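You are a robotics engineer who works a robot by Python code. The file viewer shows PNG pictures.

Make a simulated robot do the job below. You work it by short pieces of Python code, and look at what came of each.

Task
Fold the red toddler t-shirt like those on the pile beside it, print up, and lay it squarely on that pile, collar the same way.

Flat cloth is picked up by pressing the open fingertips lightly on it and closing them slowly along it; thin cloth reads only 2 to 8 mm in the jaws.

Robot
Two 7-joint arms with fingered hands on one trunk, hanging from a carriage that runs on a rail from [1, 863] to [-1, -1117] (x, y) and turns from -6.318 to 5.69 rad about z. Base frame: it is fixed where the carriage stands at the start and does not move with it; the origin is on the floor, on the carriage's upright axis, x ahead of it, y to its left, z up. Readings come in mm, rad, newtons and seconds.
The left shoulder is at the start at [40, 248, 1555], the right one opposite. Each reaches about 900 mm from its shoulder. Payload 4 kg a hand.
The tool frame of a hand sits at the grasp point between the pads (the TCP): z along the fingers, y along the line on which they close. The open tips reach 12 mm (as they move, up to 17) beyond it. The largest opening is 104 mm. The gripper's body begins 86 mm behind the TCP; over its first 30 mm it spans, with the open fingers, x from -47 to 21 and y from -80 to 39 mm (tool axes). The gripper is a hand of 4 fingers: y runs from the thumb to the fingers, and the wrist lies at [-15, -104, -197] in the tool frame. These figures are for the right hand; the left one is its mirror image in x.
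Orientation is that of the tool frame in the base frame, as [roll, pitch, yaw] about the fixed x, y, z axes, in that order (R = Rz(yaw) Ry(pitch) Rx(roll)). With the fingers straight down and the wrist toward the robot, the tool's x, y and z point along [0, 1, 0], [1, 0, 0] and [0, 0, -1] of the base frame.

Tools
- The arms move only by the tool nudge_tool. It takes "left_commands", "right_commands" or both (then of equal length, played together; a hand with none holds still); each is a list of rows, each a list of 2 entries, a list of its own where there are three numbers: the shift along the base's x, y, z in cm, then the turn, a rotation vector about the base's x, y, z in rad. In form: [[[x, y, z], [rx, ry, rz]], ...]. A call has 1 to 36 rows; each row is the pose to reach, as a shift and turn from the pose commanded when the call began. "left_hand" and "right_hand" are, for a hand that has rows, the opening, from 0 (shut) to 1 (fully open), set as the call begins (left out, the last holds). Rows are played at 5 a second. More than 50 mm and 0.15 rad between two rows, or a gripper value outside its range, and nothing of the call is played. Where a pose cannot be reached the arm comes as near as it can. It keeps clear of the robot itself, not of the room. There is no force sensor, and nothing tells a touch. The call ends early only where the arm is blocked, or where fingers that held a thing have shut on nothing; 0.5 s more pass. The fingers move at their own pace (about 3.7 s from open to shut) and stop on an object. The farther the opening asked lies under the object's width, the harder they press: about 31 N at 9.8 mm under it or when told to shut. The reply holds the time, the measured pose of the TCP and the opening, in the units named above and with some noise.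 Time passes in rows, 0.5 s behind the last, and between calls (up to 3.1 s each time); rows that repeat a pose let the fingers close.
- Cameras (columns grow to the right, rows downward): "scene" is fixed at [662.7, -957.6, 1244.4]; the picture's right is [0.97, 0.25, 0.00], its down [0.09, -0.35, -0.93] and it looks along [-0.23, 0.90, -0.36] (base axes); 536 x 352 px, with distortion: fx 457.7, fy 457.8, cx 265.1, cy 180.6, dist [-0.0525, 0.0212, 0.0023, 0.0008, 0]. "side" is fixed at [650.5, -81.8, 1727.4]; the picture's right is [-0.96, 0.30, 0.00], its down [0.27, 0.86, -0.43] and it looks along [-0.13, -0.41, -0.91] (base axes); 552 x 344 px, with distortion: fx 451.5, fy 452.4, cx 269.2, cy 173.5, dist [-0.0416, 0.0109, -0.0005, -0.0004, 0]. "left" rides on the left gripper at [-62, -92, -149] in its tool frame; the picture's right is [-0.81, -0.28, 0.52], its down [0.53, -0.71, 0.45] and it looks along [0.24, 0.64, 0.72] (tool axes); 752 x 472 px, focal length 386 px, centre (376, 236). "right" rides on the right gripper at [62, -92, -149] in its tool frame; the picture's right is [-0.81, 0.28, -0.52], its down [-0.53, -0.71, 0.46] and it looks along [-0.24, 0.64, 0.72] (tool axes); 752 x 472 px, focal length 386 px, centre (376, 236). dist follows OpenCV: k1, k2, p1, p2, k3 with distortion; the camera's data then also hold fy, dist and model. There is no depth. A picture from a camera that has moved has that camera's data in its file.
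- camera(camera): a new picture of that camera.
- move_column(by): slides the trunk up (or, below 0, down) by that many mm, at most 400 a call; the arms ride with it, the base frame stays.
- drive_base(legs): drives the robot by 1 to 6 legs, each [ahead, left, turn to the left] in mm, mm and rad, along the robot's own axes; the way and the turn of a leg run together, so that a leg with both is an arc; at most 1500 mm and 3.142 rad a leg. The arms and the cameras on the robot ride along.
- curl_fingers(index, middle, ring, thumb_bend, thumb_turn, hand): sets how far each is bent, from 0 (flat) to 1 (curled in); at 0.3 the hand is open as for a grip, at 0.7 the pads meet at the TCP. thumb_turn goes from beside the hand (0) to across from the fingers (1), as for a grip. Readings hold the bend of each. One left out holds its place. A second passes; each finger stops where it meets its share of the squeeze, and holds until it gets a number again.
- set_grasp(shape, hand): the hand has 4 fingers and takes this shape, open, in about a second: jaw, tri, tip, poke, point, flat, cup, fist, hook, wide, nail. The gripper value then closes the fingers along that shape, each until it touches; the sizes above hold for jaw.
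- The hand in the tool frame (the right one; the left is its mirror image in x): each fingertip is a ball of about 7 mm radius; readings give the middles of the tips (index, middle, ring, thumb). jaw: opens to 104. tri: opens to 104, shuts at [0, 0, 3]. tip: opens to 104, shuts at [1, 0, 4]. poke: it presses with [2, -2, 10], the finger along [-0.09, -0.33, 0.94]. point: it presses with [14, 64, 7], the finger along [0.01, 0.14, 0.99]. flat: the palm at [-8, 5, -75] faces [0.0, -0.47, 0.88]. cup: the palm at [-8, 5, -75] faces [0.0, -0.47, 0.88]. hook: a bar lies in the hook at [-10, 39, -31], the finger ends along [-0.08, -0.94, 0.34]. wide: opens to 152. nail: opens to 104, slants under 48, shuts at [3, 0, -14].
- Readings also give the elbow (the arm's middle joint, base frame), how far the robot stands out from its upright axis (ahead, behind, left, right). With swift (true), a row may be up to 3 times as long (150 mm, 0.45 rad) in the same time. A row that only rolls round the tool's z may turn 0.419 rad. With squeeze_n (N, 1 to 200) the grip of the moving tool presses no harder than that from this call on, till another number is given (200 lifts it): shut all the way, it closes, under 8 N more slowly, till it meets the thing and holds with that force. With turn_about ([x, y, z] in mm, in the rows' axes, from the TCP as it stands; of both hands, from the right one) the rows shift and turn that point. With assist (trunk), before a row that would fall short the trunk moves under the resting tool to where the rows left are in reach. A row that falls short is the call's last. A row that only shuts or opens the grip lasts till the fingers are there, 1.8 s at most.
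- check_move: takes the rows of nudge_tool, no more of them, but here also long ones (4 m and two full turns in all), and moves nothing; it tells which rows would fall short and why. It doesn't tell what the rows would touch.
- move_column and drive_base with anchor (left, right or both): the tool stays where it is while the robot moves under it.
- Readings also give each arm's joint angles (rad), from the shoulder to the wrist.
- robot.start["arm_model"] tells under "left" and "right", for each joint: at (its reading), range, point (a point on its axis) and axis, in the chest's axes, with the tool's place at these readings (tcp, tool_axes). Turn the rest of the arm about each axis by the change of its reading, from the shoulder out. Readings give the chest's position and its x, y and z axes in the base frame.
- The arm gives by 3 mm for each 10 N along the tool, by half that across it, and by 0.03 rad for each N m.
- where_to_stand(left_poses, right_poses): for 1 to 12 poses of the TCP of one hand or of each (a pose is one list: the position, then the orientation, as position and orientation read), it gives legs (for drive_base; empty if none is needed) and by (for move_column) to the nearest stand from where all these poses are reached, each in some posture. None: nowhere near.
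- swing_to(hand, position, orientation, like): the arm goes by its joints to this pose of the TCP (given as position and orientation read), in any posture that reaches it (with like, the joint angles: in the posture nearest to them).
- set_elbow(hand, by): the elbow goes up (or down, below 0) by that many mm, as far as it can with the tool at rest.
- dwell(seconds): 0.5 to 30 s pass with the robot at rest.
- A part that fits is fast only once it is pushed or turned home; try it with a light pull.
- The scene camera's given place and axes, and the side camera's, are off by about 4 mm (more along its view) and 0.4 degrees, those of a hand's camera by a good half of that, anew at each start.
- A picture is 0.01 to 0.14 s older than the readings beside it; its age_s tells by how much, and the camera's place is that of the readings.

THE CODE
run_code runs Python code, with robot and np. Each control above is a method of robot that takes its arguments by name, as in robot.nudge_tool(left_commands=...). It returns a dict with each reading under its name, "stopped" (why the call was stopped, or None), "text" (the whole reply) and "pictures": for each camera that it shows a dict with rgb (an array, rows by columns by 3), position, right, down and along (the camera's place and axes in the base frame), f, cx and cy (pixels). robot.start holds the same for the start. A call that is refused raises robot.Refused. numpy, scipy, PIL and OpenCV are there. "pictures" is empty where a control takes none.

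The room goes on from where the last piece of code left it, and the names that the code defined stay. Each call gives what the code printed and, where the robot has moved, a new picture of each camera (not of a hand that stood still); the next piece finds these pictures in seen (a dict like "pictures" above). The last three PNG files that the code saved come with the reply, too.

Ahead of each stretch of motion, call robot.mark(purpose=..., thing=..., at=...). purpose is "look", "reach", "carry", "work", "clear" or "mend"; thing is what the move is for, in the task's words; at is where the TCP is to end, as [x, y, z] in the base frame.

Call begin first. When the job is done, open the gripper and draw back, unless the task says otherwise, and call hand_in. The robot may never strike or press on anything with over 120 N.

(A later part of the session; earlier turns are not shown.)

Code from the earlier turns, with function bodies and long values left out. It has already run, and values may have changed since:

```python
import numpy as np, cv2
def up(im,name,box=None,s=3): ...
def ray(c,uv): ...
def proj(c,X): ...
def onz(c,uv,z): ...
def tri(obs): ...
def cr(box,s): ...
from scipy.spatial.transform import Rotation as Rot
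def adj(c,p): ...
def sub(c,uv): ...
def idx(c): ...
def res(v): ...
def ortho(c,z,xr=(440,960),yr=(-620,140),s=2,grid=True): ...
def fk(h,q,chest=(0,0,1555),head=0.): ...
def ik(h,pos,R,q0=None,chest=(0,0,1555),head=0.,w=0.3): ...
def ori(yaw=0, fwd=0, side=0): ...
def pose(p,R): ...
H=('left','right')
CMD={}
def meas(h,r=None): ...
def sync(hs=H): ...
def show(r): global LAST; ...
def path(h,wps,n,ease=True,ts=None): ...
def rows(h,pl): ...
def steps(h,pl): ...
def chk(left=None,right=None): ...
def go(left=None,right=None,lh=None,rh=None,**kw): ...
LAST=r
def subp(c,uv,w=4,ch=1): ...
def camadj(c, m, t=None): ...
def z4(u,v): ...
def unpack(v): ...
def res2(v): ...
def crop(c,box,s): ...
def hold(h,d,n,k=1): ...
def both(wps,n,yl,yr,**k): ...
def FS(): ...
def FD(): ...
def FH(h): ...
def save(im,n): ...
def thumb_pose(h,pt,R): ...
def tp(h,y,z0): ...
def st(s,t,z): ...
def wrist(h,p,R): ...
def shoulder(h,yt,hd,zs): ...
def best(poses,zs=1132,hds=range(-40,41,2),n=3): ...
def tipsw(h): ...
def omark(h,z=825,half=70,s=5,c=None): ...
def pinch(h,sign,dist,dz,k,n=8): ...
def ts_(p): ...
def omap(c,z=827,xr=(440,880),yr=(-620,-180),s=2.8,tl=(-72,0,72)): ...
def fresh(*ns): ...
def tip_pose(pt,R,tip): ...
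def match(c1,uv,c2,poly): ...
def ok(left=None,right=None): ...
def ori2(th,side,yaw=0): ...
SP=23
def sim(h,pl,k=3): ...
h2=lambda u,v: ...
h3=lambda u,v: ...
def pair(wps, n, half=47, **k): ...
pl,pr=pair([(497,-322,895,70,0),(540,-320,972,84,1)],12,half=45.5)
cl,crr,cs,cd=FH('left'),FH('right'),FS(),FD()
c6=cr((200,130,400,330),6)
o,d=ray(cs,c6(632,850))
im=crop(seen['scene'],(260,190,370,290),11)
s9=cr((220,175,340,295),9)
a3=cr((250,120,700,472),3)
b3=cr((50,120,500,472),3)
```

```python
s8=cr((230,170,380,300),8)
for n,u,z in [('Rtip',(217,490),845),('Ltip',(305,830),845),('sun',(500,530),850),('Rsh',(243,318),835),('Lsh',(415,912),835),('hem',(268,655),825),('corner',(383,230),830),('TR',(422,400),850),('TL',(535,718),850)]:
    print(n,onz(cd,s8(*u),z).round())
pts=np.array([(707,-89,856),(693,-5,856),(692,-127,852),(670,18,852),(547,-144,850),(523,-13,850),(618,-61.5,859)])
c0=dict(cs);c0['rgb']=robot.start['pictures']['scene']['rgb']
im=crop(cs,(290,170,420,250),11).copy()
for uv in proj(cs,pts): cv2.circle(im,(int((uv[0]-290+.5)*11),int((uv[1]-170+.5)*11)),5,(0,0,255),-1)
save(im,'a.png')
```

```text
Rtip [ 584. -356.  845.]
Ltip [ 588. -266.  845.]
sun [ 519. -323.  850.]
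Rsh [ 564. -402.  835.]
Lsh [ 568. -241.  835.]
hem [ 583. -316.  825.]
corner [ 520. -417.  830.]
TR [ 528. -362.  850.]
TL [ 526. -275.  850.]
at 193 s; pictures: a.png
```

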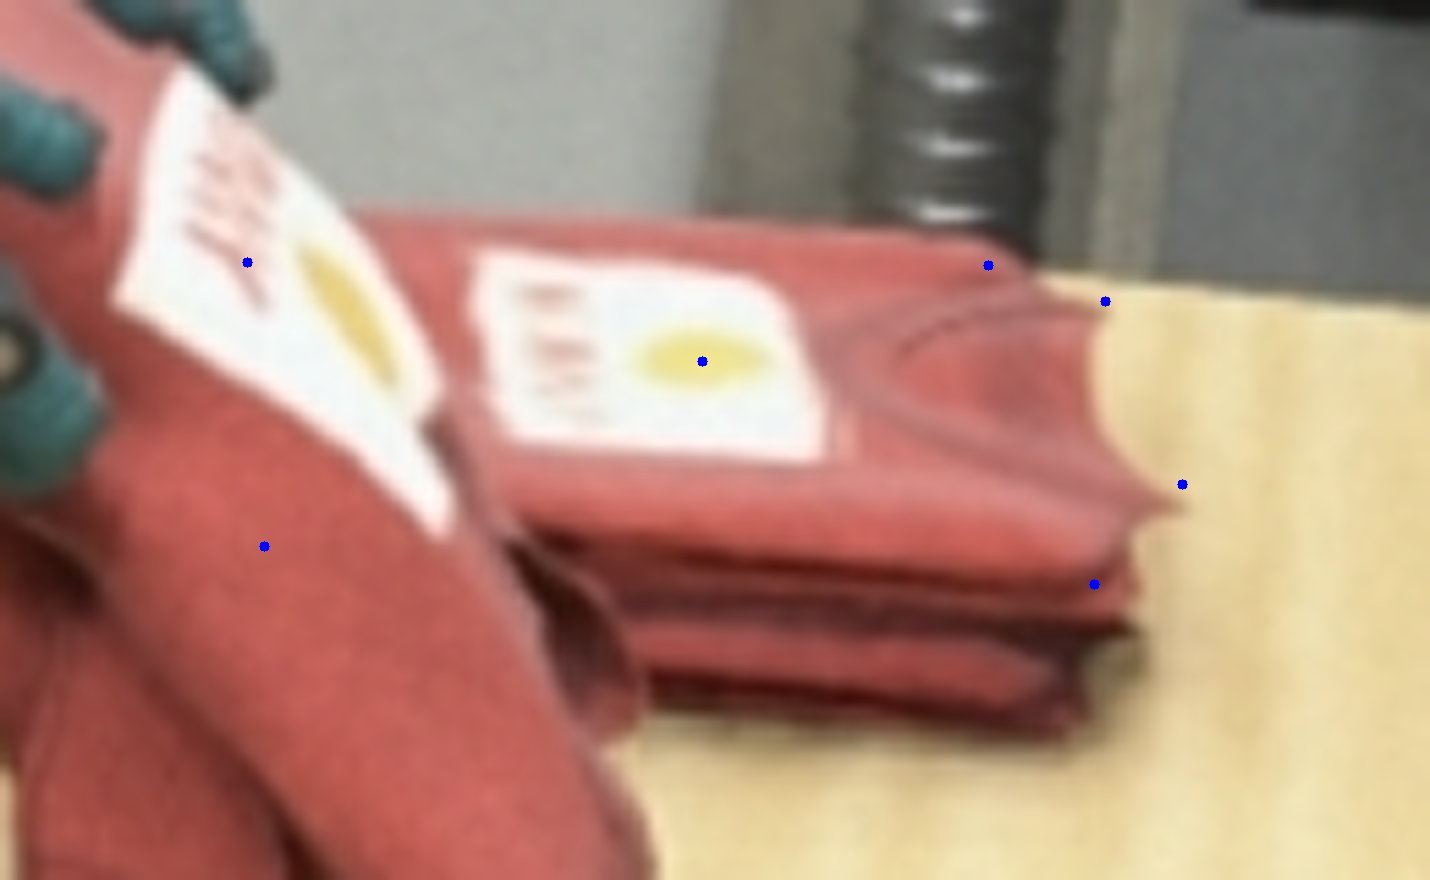

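```python
PIN={h:(np.array(LAST[h+'_fingertips'][0])+np.array(LAST[h+'_fingertips'][3]))/2 for h in H}
def pose2(h,x,y,z,th,yw,tw,half=45.3):
    sg=1 if h=='left' else -1
    Z=Rot.from_euler('z',yw,degrees=True).as_matrix()
    p=np.array([x,y,z],float)+sg*half*Z[:,1];R=ori2(th,-sg*SP,yw)
    dn=np.radians(56+(84-th)*0.3);ax=Z@np.array([np.cos(dn),0,-np.sin(dn)])
    R2=Rot.from_rotvec(ax*sg*np.radians(tw)).as_matrix()@R
    return p+R@PIN[h]-R2@PIN[h],R2
def pair2(wps,n,**k): return tuple(path(h,[pose2(h,*w) for w in wps],n,**k) for h in H)
U=np.array([np.cos(np.radians(9)),np.sin(np.radians(9))]);V=np.array([-U[1],U[0]]);F0=np.array([535,-78.5])
def al(s,t=-2.3,dy=0): q=F0+s*U+t*V;return q[0],q[1]+dy
def land(dy=0,tw=20): return [(*al(128,dy=dy),975,84,6.8,tw),(*al(127,dy=dy),958,84,6.8,tw),(*al(101,dy=dy),948,81,6.8,tw),(*al(79,dy=dy),931,76,6.8,tw),(*al(60,dy=dy),908,70,6.8,tw),(*al(49,dy=dy),880,64,6.8,tw)]
print(H)
w=[(580,-305,992,84,4,10),(625,-280,994,84,6.8,20)]
pl,pr=pair2(w+land(-215),36)
chk(pl,pr);sim('left',pl,4);sim('right',pr,4)
for h,q in zip(H,(pl,pr)):
    for i in (14,24,35):
        p,R=q[i];sx=-1 if h=='left' else 1
        print(h,i,p.round(),'body',(p+R@np.array([-10*sx,-80,-86])).round(),(p+R@np.array([-10*sx,-80,-116])).round(),'wrist',wrist(h,p,R).round(),'cam',(p+R@np.array([62*sx,-92,-149])).round())
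```

```text
('left', 'right')
[(np.float64(11.9), 0.028), (np.float64(13.6), 0.035)] right hand would fall short: row 20, 21, 22 (row 20: joint 7 at its end (1 is at the shoulder); short by 8.0 mm and 0.0 rad; another posture of the arm reaches the last pose; with assist the robot looks for a place from which the rows are in reach)
left fingertips at the last pose, as now bent (base frame): [[591.0, -251.0, 904.0], [587.0, -231.0, 878.0], [598.0, -217.0, 886.0], [575.0, -246.0, 893.0]]
right fingertips at the last pose, as now bent (base frame): [[604.0, -321.0, 908.0], [601.0, -345.0, 878.0], [616.0, -355.0, 891.0], [587.0, -328.0, 899.0]]
left 3 [ 555. -269.  983.] [-0.13  0.06 -0.25  1.75 -0.24  0.51  0.33] 0.0 elbow [ 30. -81. 918.]
left 7 [ 578. -258.  993.] [-0.03  0.17 -0.27  1.73 -0.24  0.47  0.41] 0.0 elbow [ 60. -48. 922.]
left 11 [ 606. -239.  995.] [ 0.08  0.3  -0.3   1.65 -0.24  0.47  0.51] 0.0 elbow [ 97.  -9. 934.]
left 15 [ 643. -229.  990.] [ 0.22  0.33 -0.34  1.5  -0.24  0.52  0.56] 0.0 elbow [137.   1. 947.]
left 19 [ 657. -228.  959.] [ 0.26  0.29 -0.35  1.35 -0.24  0.62  0.53] 0.0 elbow [150. -12. 948.]
left 23 [ 624. -233.  944.] [ 0.14  0.33 -0.35  1.5  -0.24  0.5   0.55] 0.0 elbow [114.  -1. 940.]
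left 27 [ 600. -236.  921.] [ 0.06  0.36 -0.36  1.6  -0.23  0.39  0.57] 0.0 elbow [ 89.   8. 938.]
left 31 [ 586. -238.  899.] [ 0.02  0.38 -0.38  1.64 -0.23  0.31  0.6 ] 0.0 elbow [ 77.  13. 938.]
left 35 [ 580. -239.  881.] [ 0.01  0.39 -0.4   1.64 -0.22  0.26  0.61] 0.0 elbow [ 73.  16. 939.]
right 3 [ 554. -362.  981.] [ 0.32  0.51 -0.99  1.67 -2.07 -0.77  2.54] 0.0 elbow [ 147. -729.  969.]
right 7 [ 575. -356.  991.] [ 0.43  0.54 -1.03  1.63 -2.1  -0.71  2.66] 0.0 elbow [ 174. -737.  986.]
right 11 [ 602. -343.  995.] [ 0.59  0.55 -1.13  1.52 -2.18 -0.68  2.85] 0.0 elbow [ 211. -737. 1009.]
right 15 [ 634. -328.  996.] [ 0.97  0.53 -1.54  1.35 -2.02 -0.82  2.98] 0.0 elbow [ 280. -732. 1077.]
right 19 [ 670. -324.  975.] [ 1.28  0.35 -2.1   1.14 -1.57 -1.12  2.98] 6.0 elbow [ 333. -679. 1138.]
right 23 [ 644. -329.  950.] [ 1.26  0.38 -2.13  1.2  -1.57 -1.13  2.97] 0.0 elbow [ 327. -691. 1132.]
right 27 [ 616. -334.  926.] [ 1.26  0.46 -2.14  1.36 -1.5  -1.05  2.89] 0.0 elbow [ 320. -713. 1135.]
right 31 [ 600. -337.  901.] [ 1.25  0.48 -2.15  1.42 -1.44 -0.99  2.86] 0.0 elbow [ 315. -722. 1134.]
right 35 [ 593. -338.  882.] [ 1.24  0.49 -2.16  1.44 -1.4  -0.95  2.85] 0.0 elbow [ 314. -722. 1131.]
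left 14 [ 632. -231.  994.] body [ 558. -161.  934.] [ 533. -146.  940.] wrist [465. -95. 933.] cam [ 465. -186.  926.]
left 24 [ 617. -234.  939.] body [ 535. -165.  888.] [ 511. -151.  897.] wrist [ 442. -101.  897.] cam [ 443. -192.  889.]
left 35 [ 580. -239.  881.] body [ 488. -172.  852.] [ 466. -158.  867.] wrist [ 398. -110.  885.] cam [ 399. -201.  874.]
right 14 [ 626. -331.  996.] body [ 567. -413.  935.] [ 546. -433.  940.] wrist [ 490. -497.  933.] cam [ 471. -407.  927.]
right 24 [ 636. -330.  945.] body [ 574. -416.  892.] [ 554. -436.  899.] wrist [ 499. -501.  898.] cam [ 478. -412.  890.]
right 35 [ 593. -338.  882.] body [ 519. -425.  853.] [ 500. -444.  867.] wrist [ 446. -506.  885.] cam [ 425. -417.  875.]
at 194 s; pictures: scene, side
```

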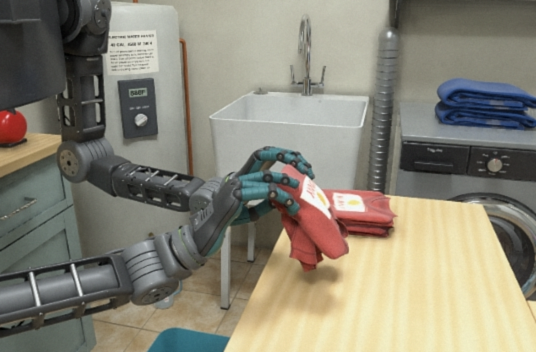

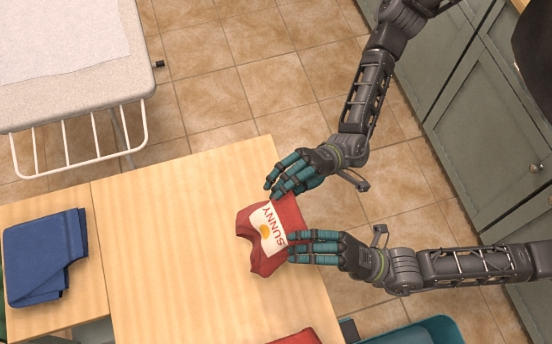

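```python
def land(dy=0,tw=20,t0=84,yw=6.8):
    f=lambda k:64+(t0-64)*k
    return [(*al(128,dy=dy),975,t0,yw,tw),(*al(127,dy=dy),958,t0,yw,tw),(*al(101,dy=dy),948,f(.85),yw,tw),(*al(79,dy=dy),931,f(.6),yw,tw),(*al(60,dy=dy),908,f(.3),yw,tw),(*al(49,dy=dy),880,64,yw,tw)]
def qs(h,pl):
    q=np.array(LAST[h+'_joint angles']);ch=LAST['chest position'];hd=LAST['robot x, y, heading'][2];Q=[]
    for p,R in pl: q,e=ik(h,p,R,q,ch,hd);Q.append(np.r_[q,e])
    return np.array(Q)
for dy in (-260,-215,-150,-110):
  for t0,tw in ((84,20),(78,20),(84,12),(78,12)):
    yy=al(128,dy=dy)[1]
    w=[(580,(-320+yy)/2,992,(84+t0)/2,4,tw/2),(630,yy-5,994,t0,6.8,tw)]
    pl,pr=pair2(w+land(dy,tw,t0),36)
    t=robot.check_move(left_commands=rows('left',pl),right_commands=rows('right',pr))['text'].split('\n')[0]
    Q=qs('right',pr)
    print(dy,t0,tw,t[:70],'| q7max',Q[:,6].max().round(2),'q4min',Q[:,3].min().round(2),'q3min',Q[:,2].min().round(2))
```

```text
-260 84 20 right hand would fall short: row 18, 19, 20, 21, 22, 23, 24 (row 18: j | q7max 2.98 q4min 1.17 q3min -2.21
-260 78 20 right hand would fall short: row 19, 20, 21, 22, 23 (row 19: joint 7 a | q7max 2.98 q4min 1.26 q3min -2.16
-260 84 12 every row is in reach | q7max 2.98 q4min 1.14 q3min -1.85
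-260 78 12 every row is in reach | q7max 2.98 q4min 1.24 q3min -1.53
-215 84 20 right hand would fall short: row 20, 21, 22 (row 20: joint 7 at its en | q7max 2.98 q4min 1.11 q3min -2.16
-215 78 20 right hand would fall short: row 21 (row 21: joint 7 at its end (1 is  | q7max 2.98 q4min 1.19 q3min -2.09
-215 84 12 every row is in reach | q7max 2.98 q4min 1.09 q3min -1.47
-215 78 12 every row is in reach | q7max 2.98 q4min 1.21 q3min -1.27
-150 84 20 every row is in reach | q7max 2.98 q4min 0.98 q3min -2.06
-150 78 20 every row is in reach | q7max 2.98 q4min 1.07 q3min -1.75
-150 84 12 every row is in reach | q7max 2.98 q4min 0.98 q3min -1.28
-150 78 12 every row is in reach | q7max 2.93 q4min 1.1 q3min -1.22
-110 84 20 every row is in reach | q7max 2.98 q4min 0.88 q3min -2.03
-110 78 20 every row is in reach | q7max 2.98 q4min 0.99 q3min -1.6
-110 84 12 every row is in reach | q7max 2.97 q4min 0.88 q3min -1.26
-110 78 12 every row is in reach | q7max 2.89 q4min 1.01 q3min -1.23
at 194 s; pictures: scene, side
```

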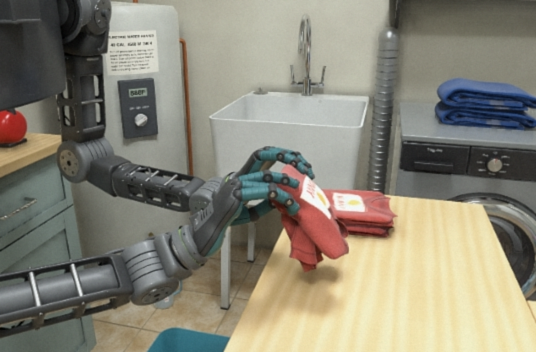

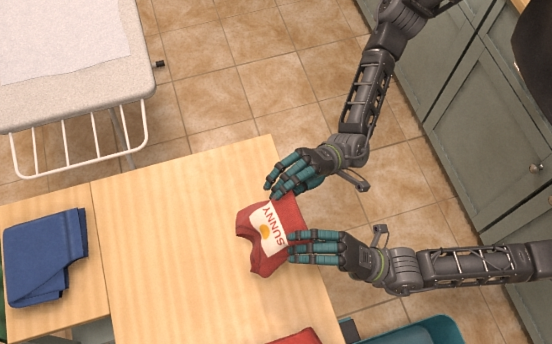

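```python
pl,pr=pair2([(575,-280,992,82,4,8),(628,-216,992,80,6.8,15)],12)
if ok(pl,pr):
    r=go(pl,pr)
    fresh('scene','left','right','side')
    save(crop(seen['scene'],(250,110,430,290),6),'c.png')
    save(crop(seen['side'],(190,210,330,344),8),'a.png')
    print(tipsw('left').round(),tipsw('right').round(),LAST['stands out'])
```

```text
[(np.float64(14.4), 0.027), (np.float64(14.8), 0.047)] every row is in reach
t 197.0 stopped None base [-3.1, -345.6, -0.007] chest z 1244.0
  left [ 624.  -169.8  995. ] dev [ 0.  -1.2  2. ] [ 0.001  0.    -0.   ] gap 10.3 tips [[-5.4, 27.6, 3.0], [11.1, -4.5, 2.4], [28.4, 6.1, 1.2], [-9.1, 9.0, -5.6]] bend [0.55, 0.73, 0.7, 0.73, 0.99] 
     elbow [99.0, 28.0, 948.0] q [0.094, 0.41, -0.25, 1.639, -0.171, 0.44, 0.592]
  right [ 634.9 -263.7  993.5] dev [-0.9  0.3  0.2] [-0.001 -0.001 -0.   ] gap 5.3 tips [[5.9, 32.4, 4.5], [-11.6, -5.4, 1.1], [-28.3, 10.8, -0.2], [10.8, 15.1, -5.0]] bend [0.5, 0.73, 0.67, 0.73, 0.99] 
     elbow [253.0, -673.8, 1012.9] q [0.71, 0.344, -1.178, 1.337, -2.143, -0.581, 2.85]
[[ 629. -180. 1021.]
 [ 631. -160.  991.]
 [ 640. -146. 1002.]
 [ 616. -177. 1005.]] [[ 639. -250. 1024.]
 [ 643. -273.  989.]
 [ 655. -283. 1006.]
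 [ 626. -256. 1009.]] [670.0, 90.0, 440.0, 410.0]
at 197 s; pictures: scene, right, left, side, c.png, a.png
```

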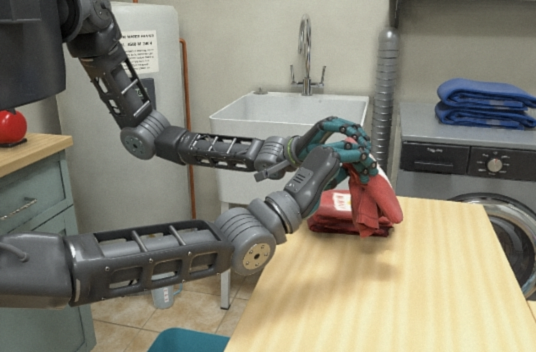

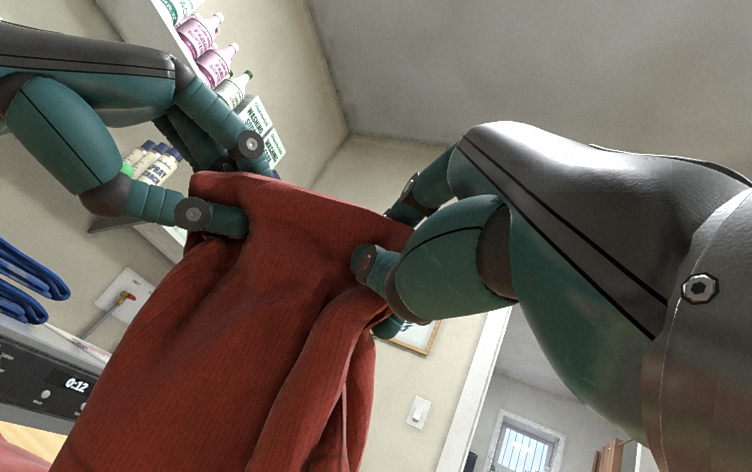

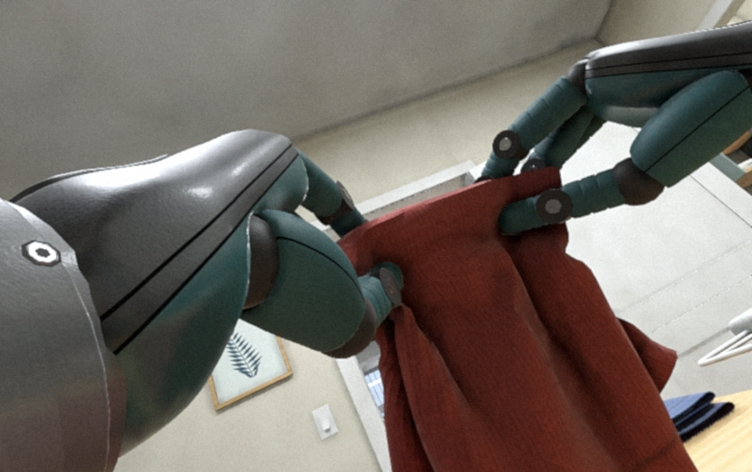

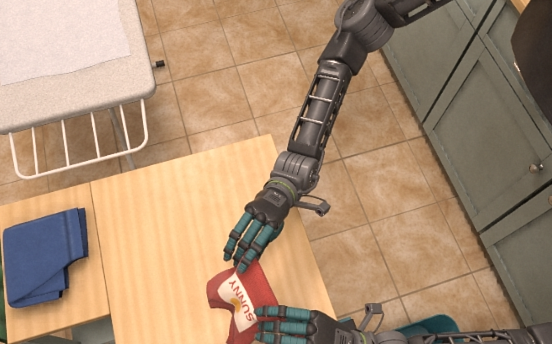

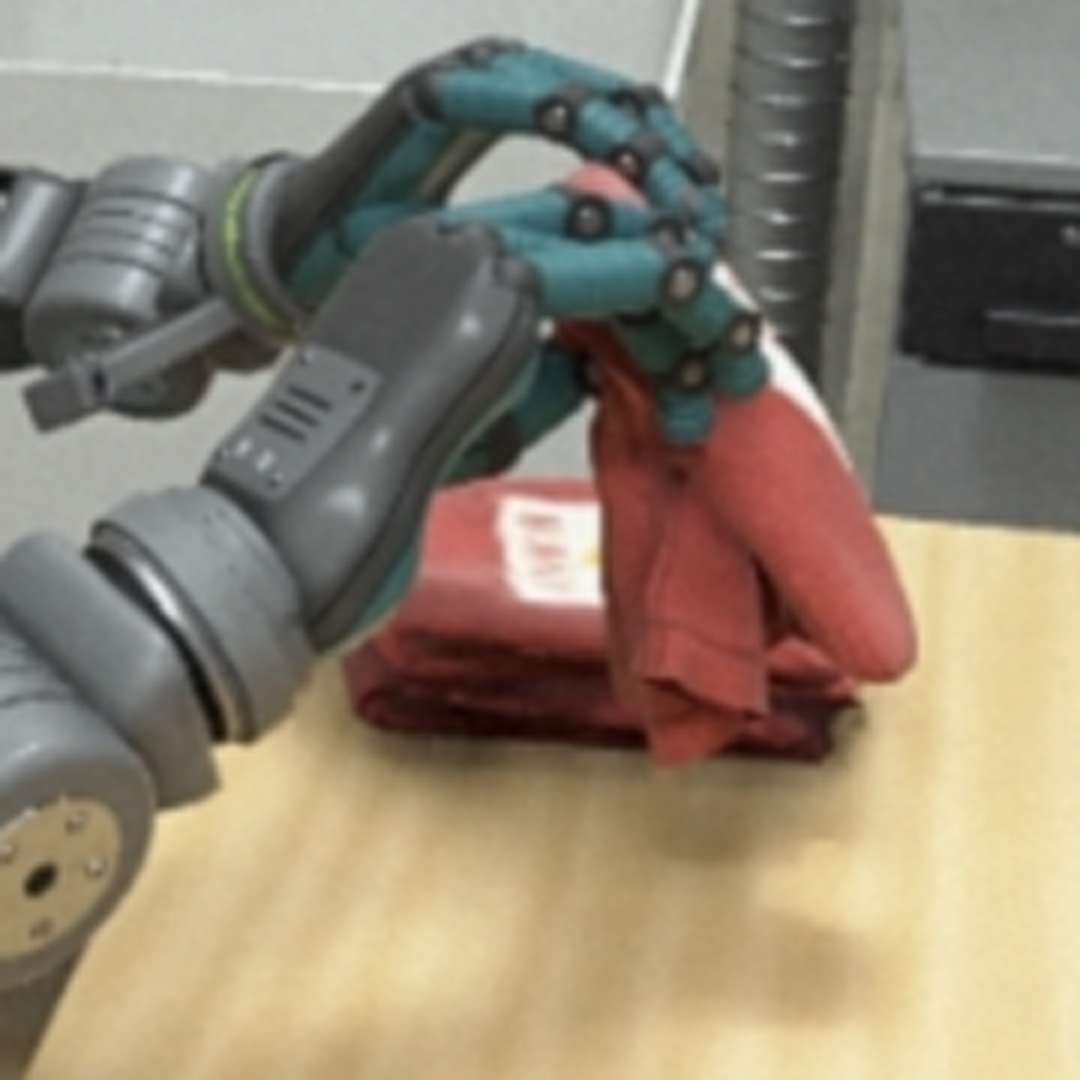

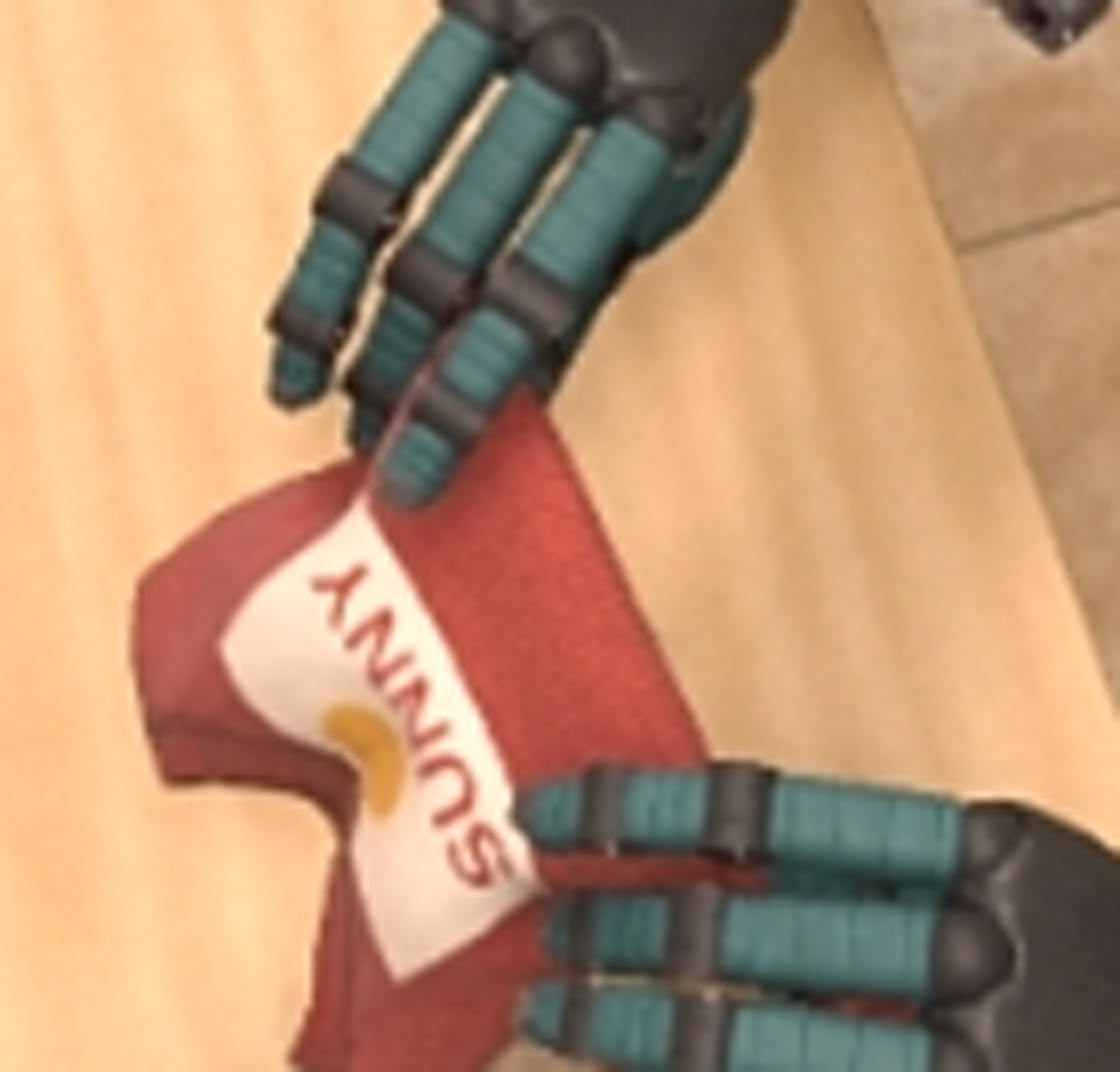

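```python
cs=FS();c6=cr((250,110,430,290),6)
o,d=ray(cs,c6(668,768))
for y in (-275,-265,-255): print('lowest',(o+d*(y-o[1])/d[1]).round())
old={h:meas(h) for h in H};oc=dict(CMD)
r=robot.drive_base(legs=[[0,150,0]]);show(r);print(r['stopped'])
for h in H:
    p,R=meas(h);CMD[h]=(oc[h][0]+p-old[h][0],R@old[h][1].T@oc[h][1]);print(h,CMD[h][0].round(1))
fresh('scene','left','right')
save(crop(seen['scene'],(270,100,430,260),7),'c.png')
```

```text
lowest [ 644. -275.  890.]
lowest [ 644. -265.  884.]
lowest [ 644. -255.  879.]
t 199.6 stopped None base [0.0, -194.3, -0.003] chest z 1244.2
  left [624.8 -20.9 994.4] dev [  0.8 147.7   1.4] [0.002 0.002 0.001] gap 10.3 tips [[-5.4, 27.6, 3.0], [11.1, -4.5, 2.4], [28.4, 6.1, 1.2], [-9.1, 9.0, -5.6]] bend [0.55, 0.73, 0.7, 0.73, 0.99] 
     elbow [99.9, 177.0, 948.0] q [0.094, 0.41, -0.25, 1.639, -0.171, 0.438, 0.592]
  right [ 635.7 -115.   993.8] dev [-1.00e-01  1.49e+02  5.00e-01] [-0.003 -0.003 -0.001] gap 5.3 tips [[5.9, 32.4, 4.5], [-11.6, -5.4, 1.1], [-28.3, 10.8, -0.2], [10.8, 15.1, -5.0]] bend [0.5, 0.73, 0.67, 0.73, 0.99] 
     elbow [253.1, -525.9, 1013.1] q [0.71, 0.344, -1.178, 1.337, -2.143, -0.581, 2.848]
None
left [624.8 -19.7 992.4]
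right [ 636.6 -115.3  993.6]
at 200 s; pictures: scene, right, left, side, c.png
```

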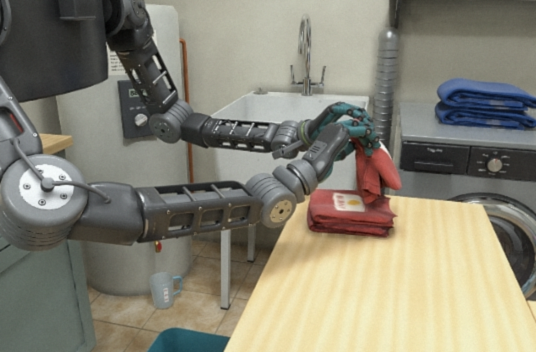

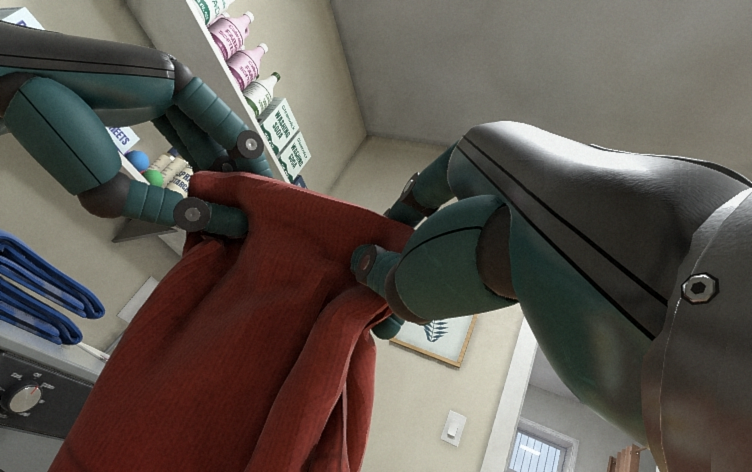

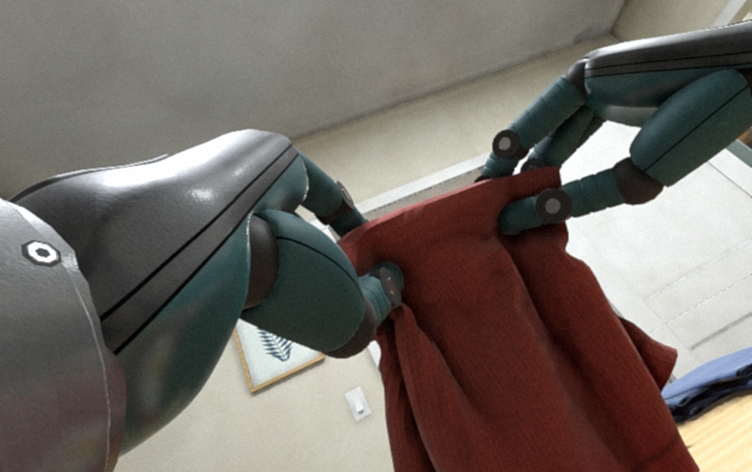

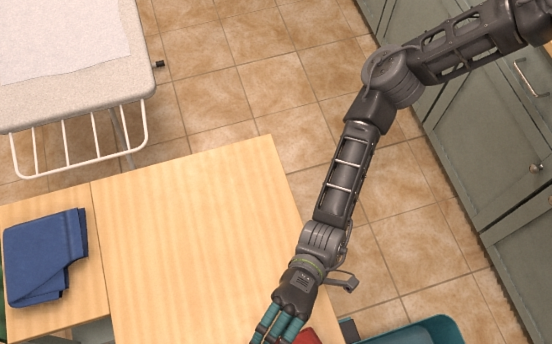

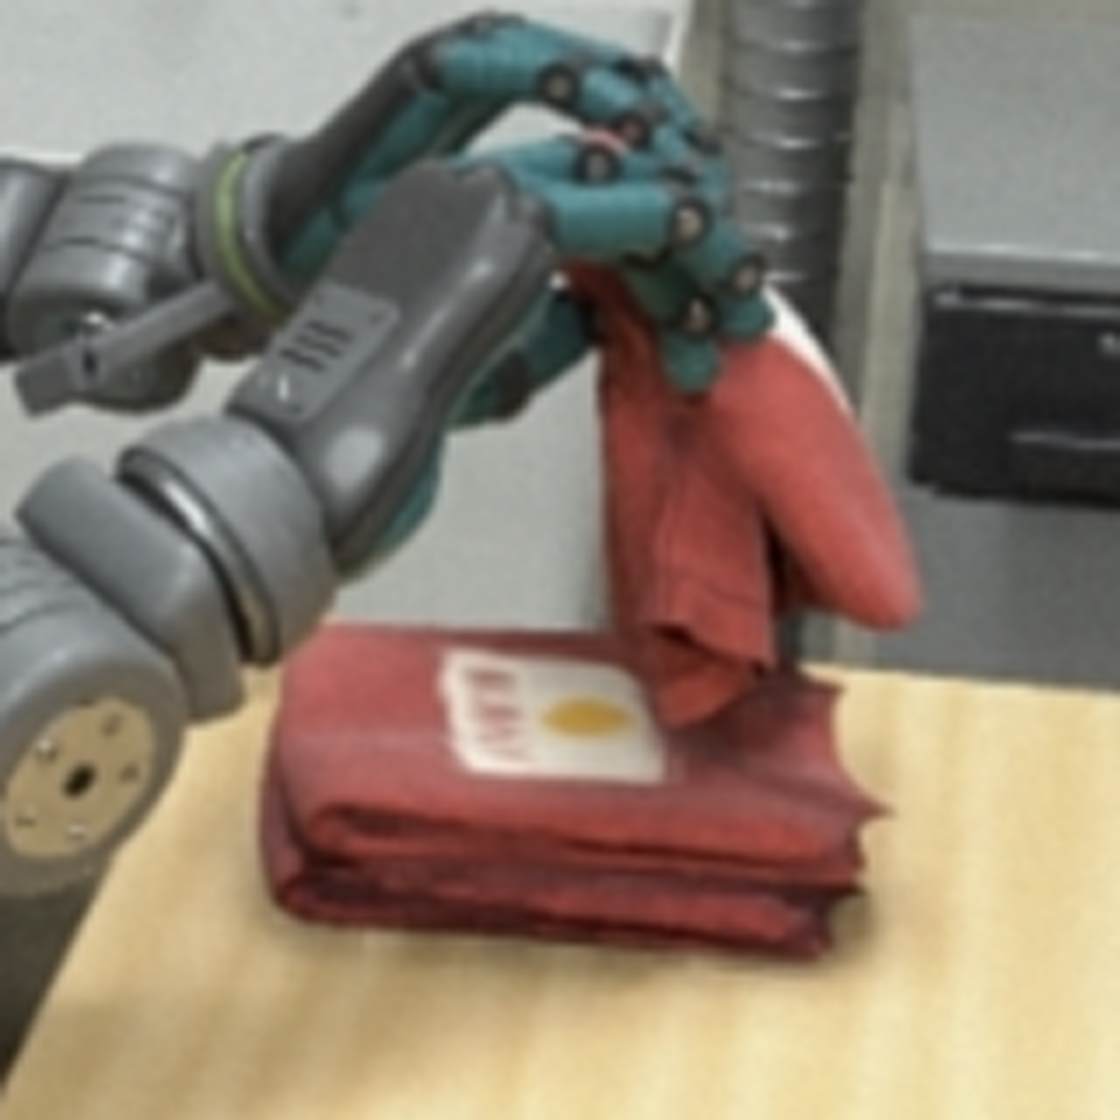

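```python
def land(tw=15,t0=80,yw=6.8,s0=146):
    f=lambda k:64+(t0-64)*k
    return [(*al(s0-14),985,t0,yw,tw),(*al(s0),969,t0,yw,tw),(*al(s0-8),962,t0,yw,tw),(*al(119),956,f(.95),yw,tw),(*al(94),944,f(.8),yw,tw),(*al(73),925,f(.55),yw,tw),(*al(57),902,f(.3),yw,tw),(*al(48),880,64,yw,tw)]
for tw,t0 in ((15,80),(12,80),(10,80),(8,80),(8,84),(12,76),(4,84)):
    pl,pr=pair2(land(tw,t0),30)
    t=robot.check_move(left_commands=rows('left',pl),right_commands=rows('right',pr))['text'].split('\n')[0]
    Q=qs('right',pr)
    print(t0,tw,t[:100],'| q7max',Q[:,6].max().round(2),'q4min',Q[:,3].min().round(2),'q3min',Q[:,2].min().round(2))
```

```text
80 15 every row is in reach | q7max 2.98 q4min 0.99 q3min -1.49
80 12 every row is in reach | q7max 2.98 q4min 1.0 q3min -1.26
80 10 every row is in reach | q7max 2.95 q4min 1.0 q3min -1.21
80 8 every row is in reach | q7max 2.91 q4min 1.0 q3min -1.18
84 8 every row is in reach | q7max 2.96 q4min 0.91 q3min -1.21
76 12 every row is in reach | q7max 2.94 q4min 1.07 q3min -1.2
84 4 every row is in reach | q7max 2.9 q4min 0.9 q3min -1.17
at 200 s; pictures: scene, side
```

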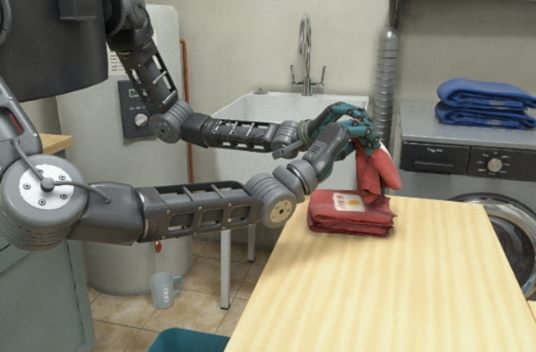

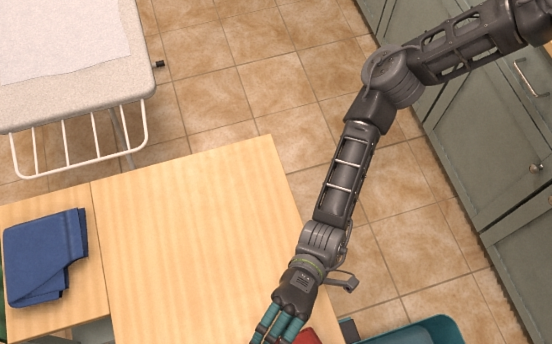

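```python
pl,pr=pair2([(*al(128),988,80,6.8,13),(*al(146),972,80,6.8,12)],7)
if ok(pl,pr):
    r=go(pl,pr)
    fresh('scene','left','right')
    save(crop(seen['scene'],(290,110,430,250),8),'c.png')
```

```text
[(np.float64(9.7), 0.011), (np.float64(9.8), 0.011)] every row is in reach
t 201.5 stopped None base [0.0, -194.0, -0.003] chest z 1243.9
  left [675.4 -11.8 975.1] dev [ 0.2 -0.8  2.3] [ 0.005 -0.001 -0.   ] gap 10.3 tips [[-5.4, 27.6, 3.0], [11.1, -4.5, 2.4], [28.4, 6.1, 1.2], [-9.1, 9.0, -5.6]] bend [0.55, 0.73, 0.7, 0.73, 0.99] 
     elbow [143.0, 150.8, 950.1] q [0.236, 0.326, -0.255, 1.395, -0.169, 0.525, 0.559]
  right [ 685.8 -104.   973.2] dev [-1.   1.4  0.2] [-0.002 -0.001  0.003] gap 5.3 tips [[5.9, 32.4, 4.5], [-11.6, -5.4, 1.1], [-28.3, 10.8, -0.2], [10.8, 15.1, -5.0]] bend [0.5, 0.73, 0.67, 0.73, 0.99] 
     elbow [284.1, -477.0, 1031.2] q [0.829, 0.194, -1.281, 1.007, -2.128, -0.723, 2.969]
at 202 s; pictures: scene, right, left, side, c.png
```

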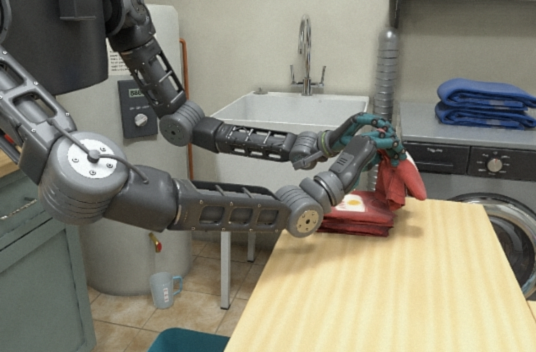

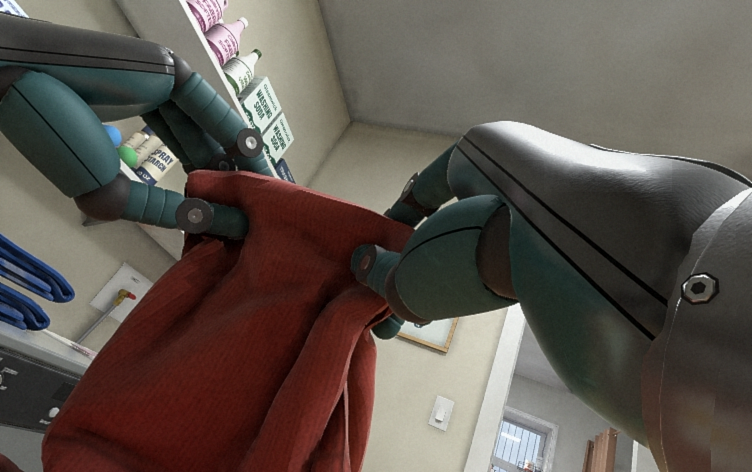

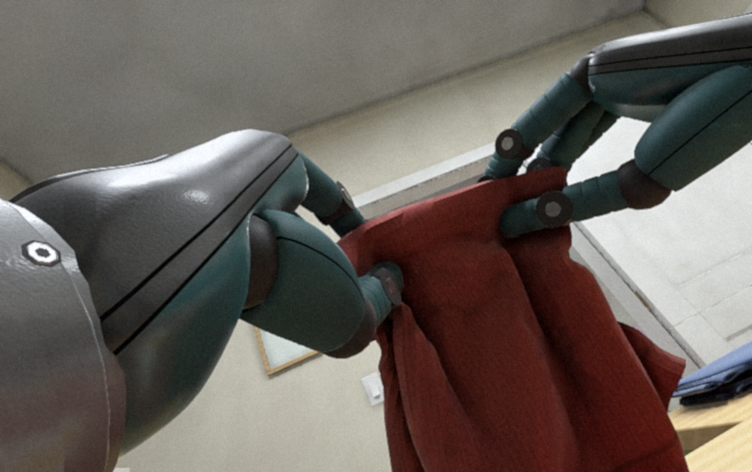

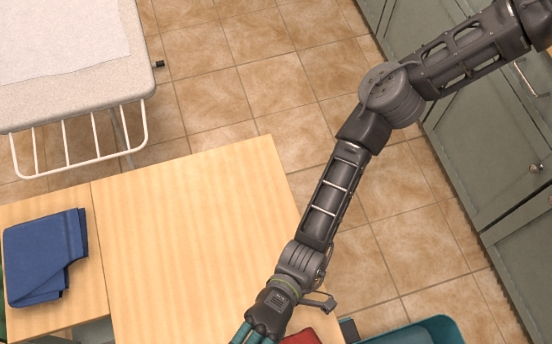

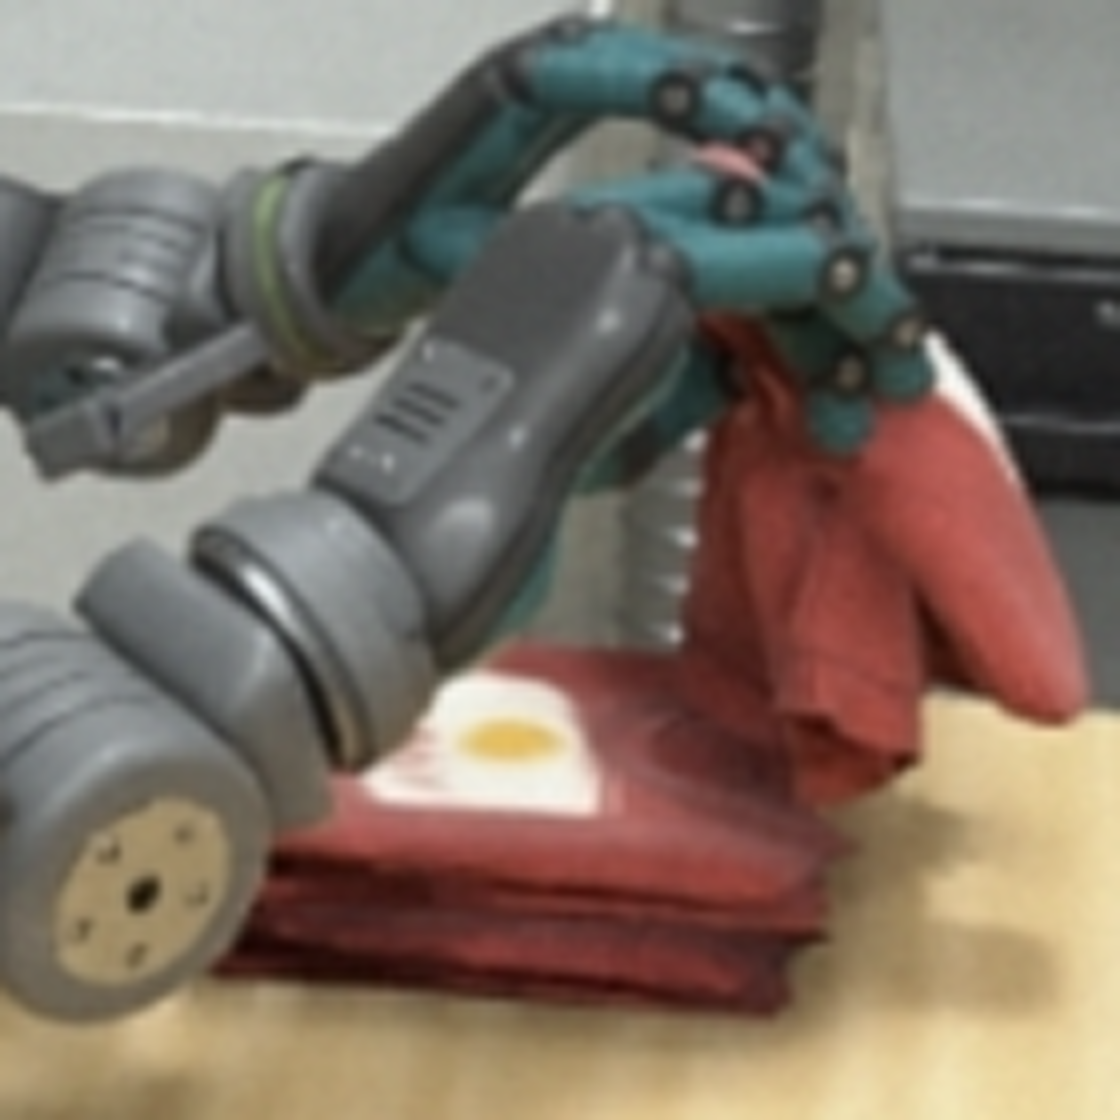

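```python
def gam(im,g=0.6): return (255*(im/255.)**g).astype(np.uint8)
save(gam(crop(seen['right'],(0,280,320,472),5)),'a.png')
acc=np.mean([robot.camera(camera='scene')['pictures']['scene']['rgb'].astype(float) for i in range(6)],0)
save(gam(cv2.resize(acc[175:240,350:430].astype(np.uint8),None,fx=16,fy=16,interpolation=cv2.INTER_CUBIC),0.8),'c.png')
crr=FH('right');cs=FS()
o,d=ray(crr,(43,445))
for x in (640,650,660,670,680): X=o+d*(x-o[0])/d[0];print(X.round(),((proj(cs,X)-[350,175])*16).round())
```

```text
[640. -43. 875.] [[241. 286.]]
[650. -32. 872.] [[320. 285.]]
[660. -22. 869.] [[397. 285.]]
[670. -12. 866.] [[473. 284.]]
[680.  -1. 863.] [[548. 283.]]
at 203 s; pictures: a.png, c.png
```

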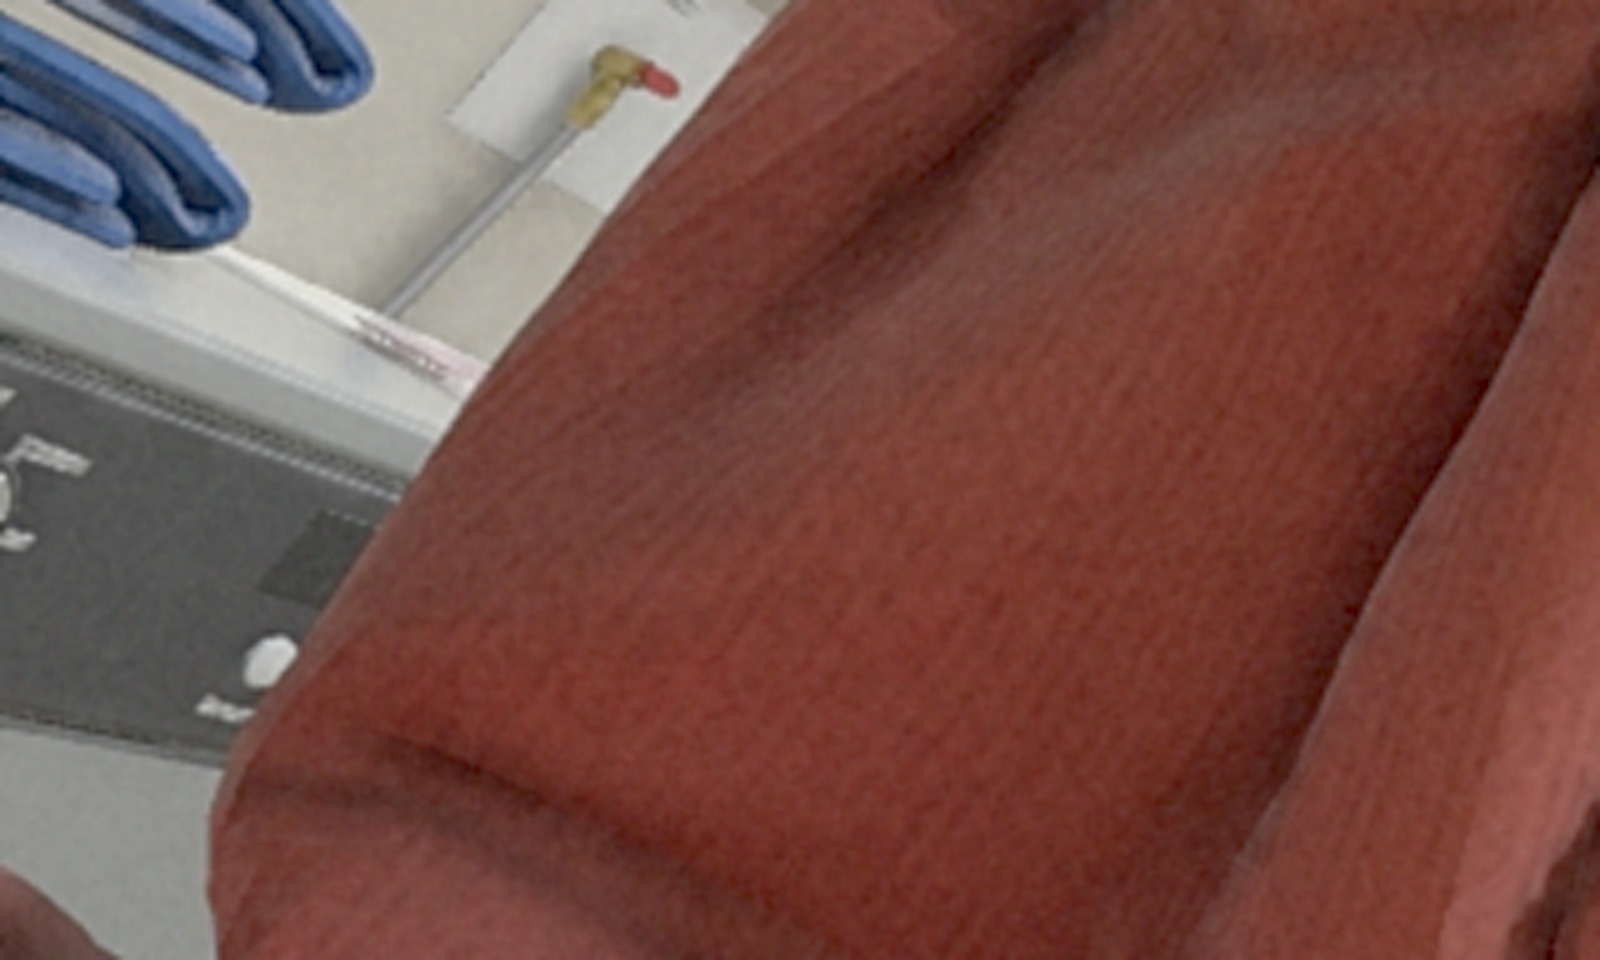

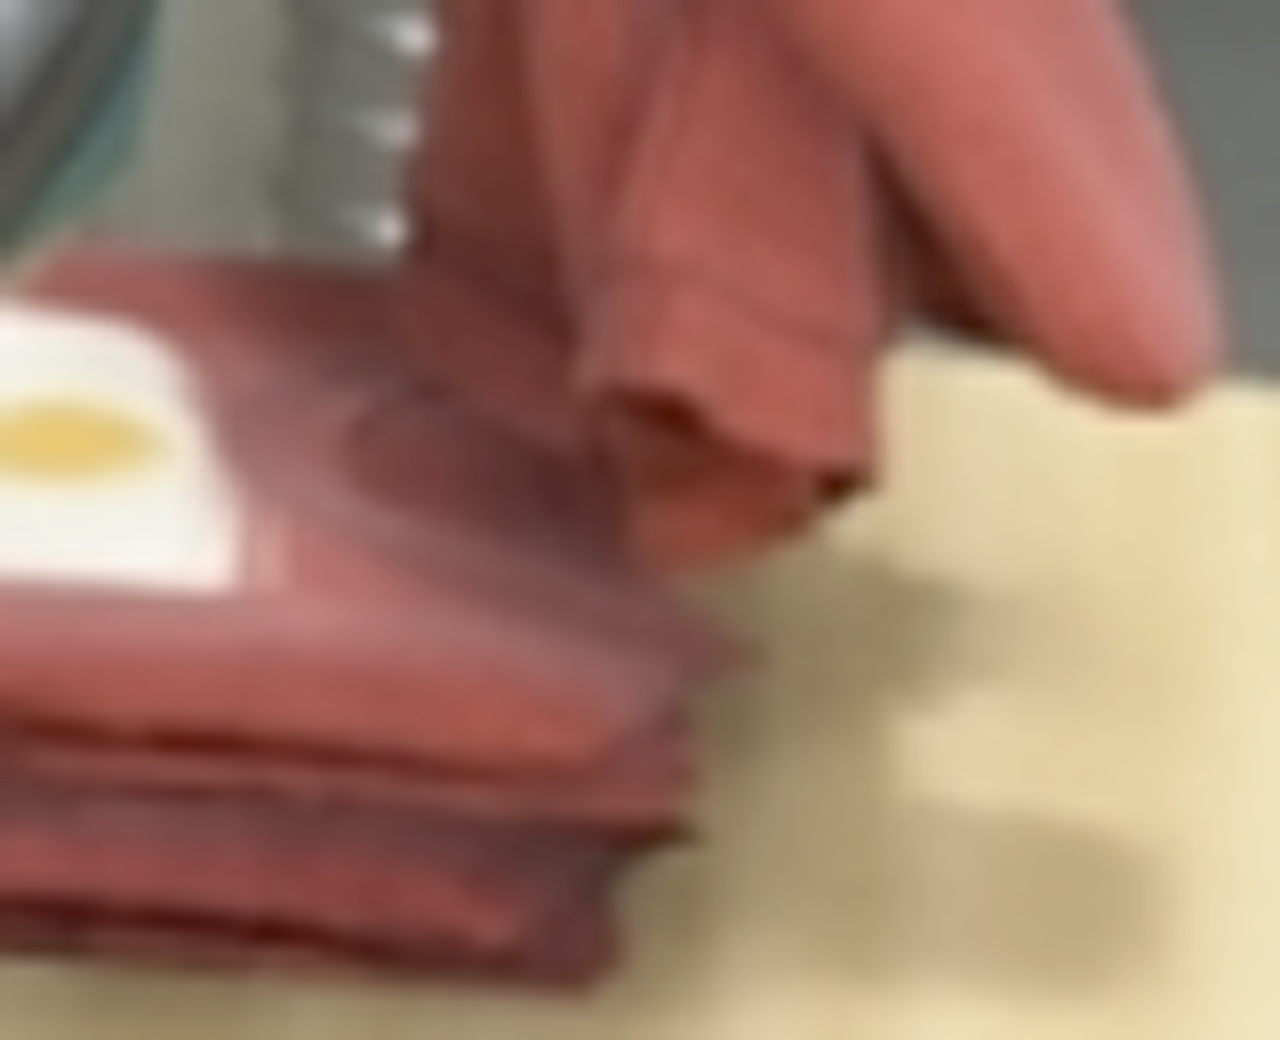

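```python
for tw,t0 in ((10,81),(8,81),(6,81),(6,78)):
    w=[(*al(152),987,t0,6.8,tw+2),(*al(161),980,t0,6.8,tw),(*al(154),970,t0,6.8,tw),(*al(128),964,t0-1,6.8,tw+1),(*al(101),953,77,6.8,12)]
    pl,pr=pair2(w,14,ts=[0,2.5,5,7,10.5,14],ease=False)
    if ok(pl,pr):
        print(tw,t0)
        r=go(pl,pr)
        fresh('scene','left','right')
        save(crop(seen['scene'],(290,120,430,250),8),'c.png')
        break
```

```text
[(np.float64(9.3), 0.016), (np.float64(9.3), 0.016)] every row is in reach
10 81
t 205.8 stopped None base [0.0, -194.0, -0.003] chest z 1244.0
  left [630.2 -19.1 955.3] dev [-0.6 -1.2  1.5] [ 0.006 -0.002 -0.001] gap 10.3 tips [[-5.4, 27.6, 3.0], [11.1, -4.5, 2.4], [28.4, 6.1, 1.2], [-9.1, 9.0, -5.6]] bend [0.55, 0.73, 0.7, 0.73, 0.99] 
     elbow [97.1, 155.9, 940.0] q [0.084, 0.342, -0.237, 1.553, -0.157, 0.461, 0.538]
  right [ 640.7 -111.5  953.4] dev [-1.7  1.  -0.6] [-0.001 -0.002  0.   ] gap 5.3 tips [[5.9, 32.4, 4.5], [-11.6, -5.4, 1.1], [-28.3, 10.8, -0.2], [10.8, 15.1, -5.0]] bend [0.5, 0.73, 0.67, 0.73, 0.99] 
     elbow [255.0, -509.0, 1008.9] q [0.712, 0.295, -1.244, 1.23, -2.047, -0.658, 2.81]
at 206 s; pictures: scene, right, left, side, c.png
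```

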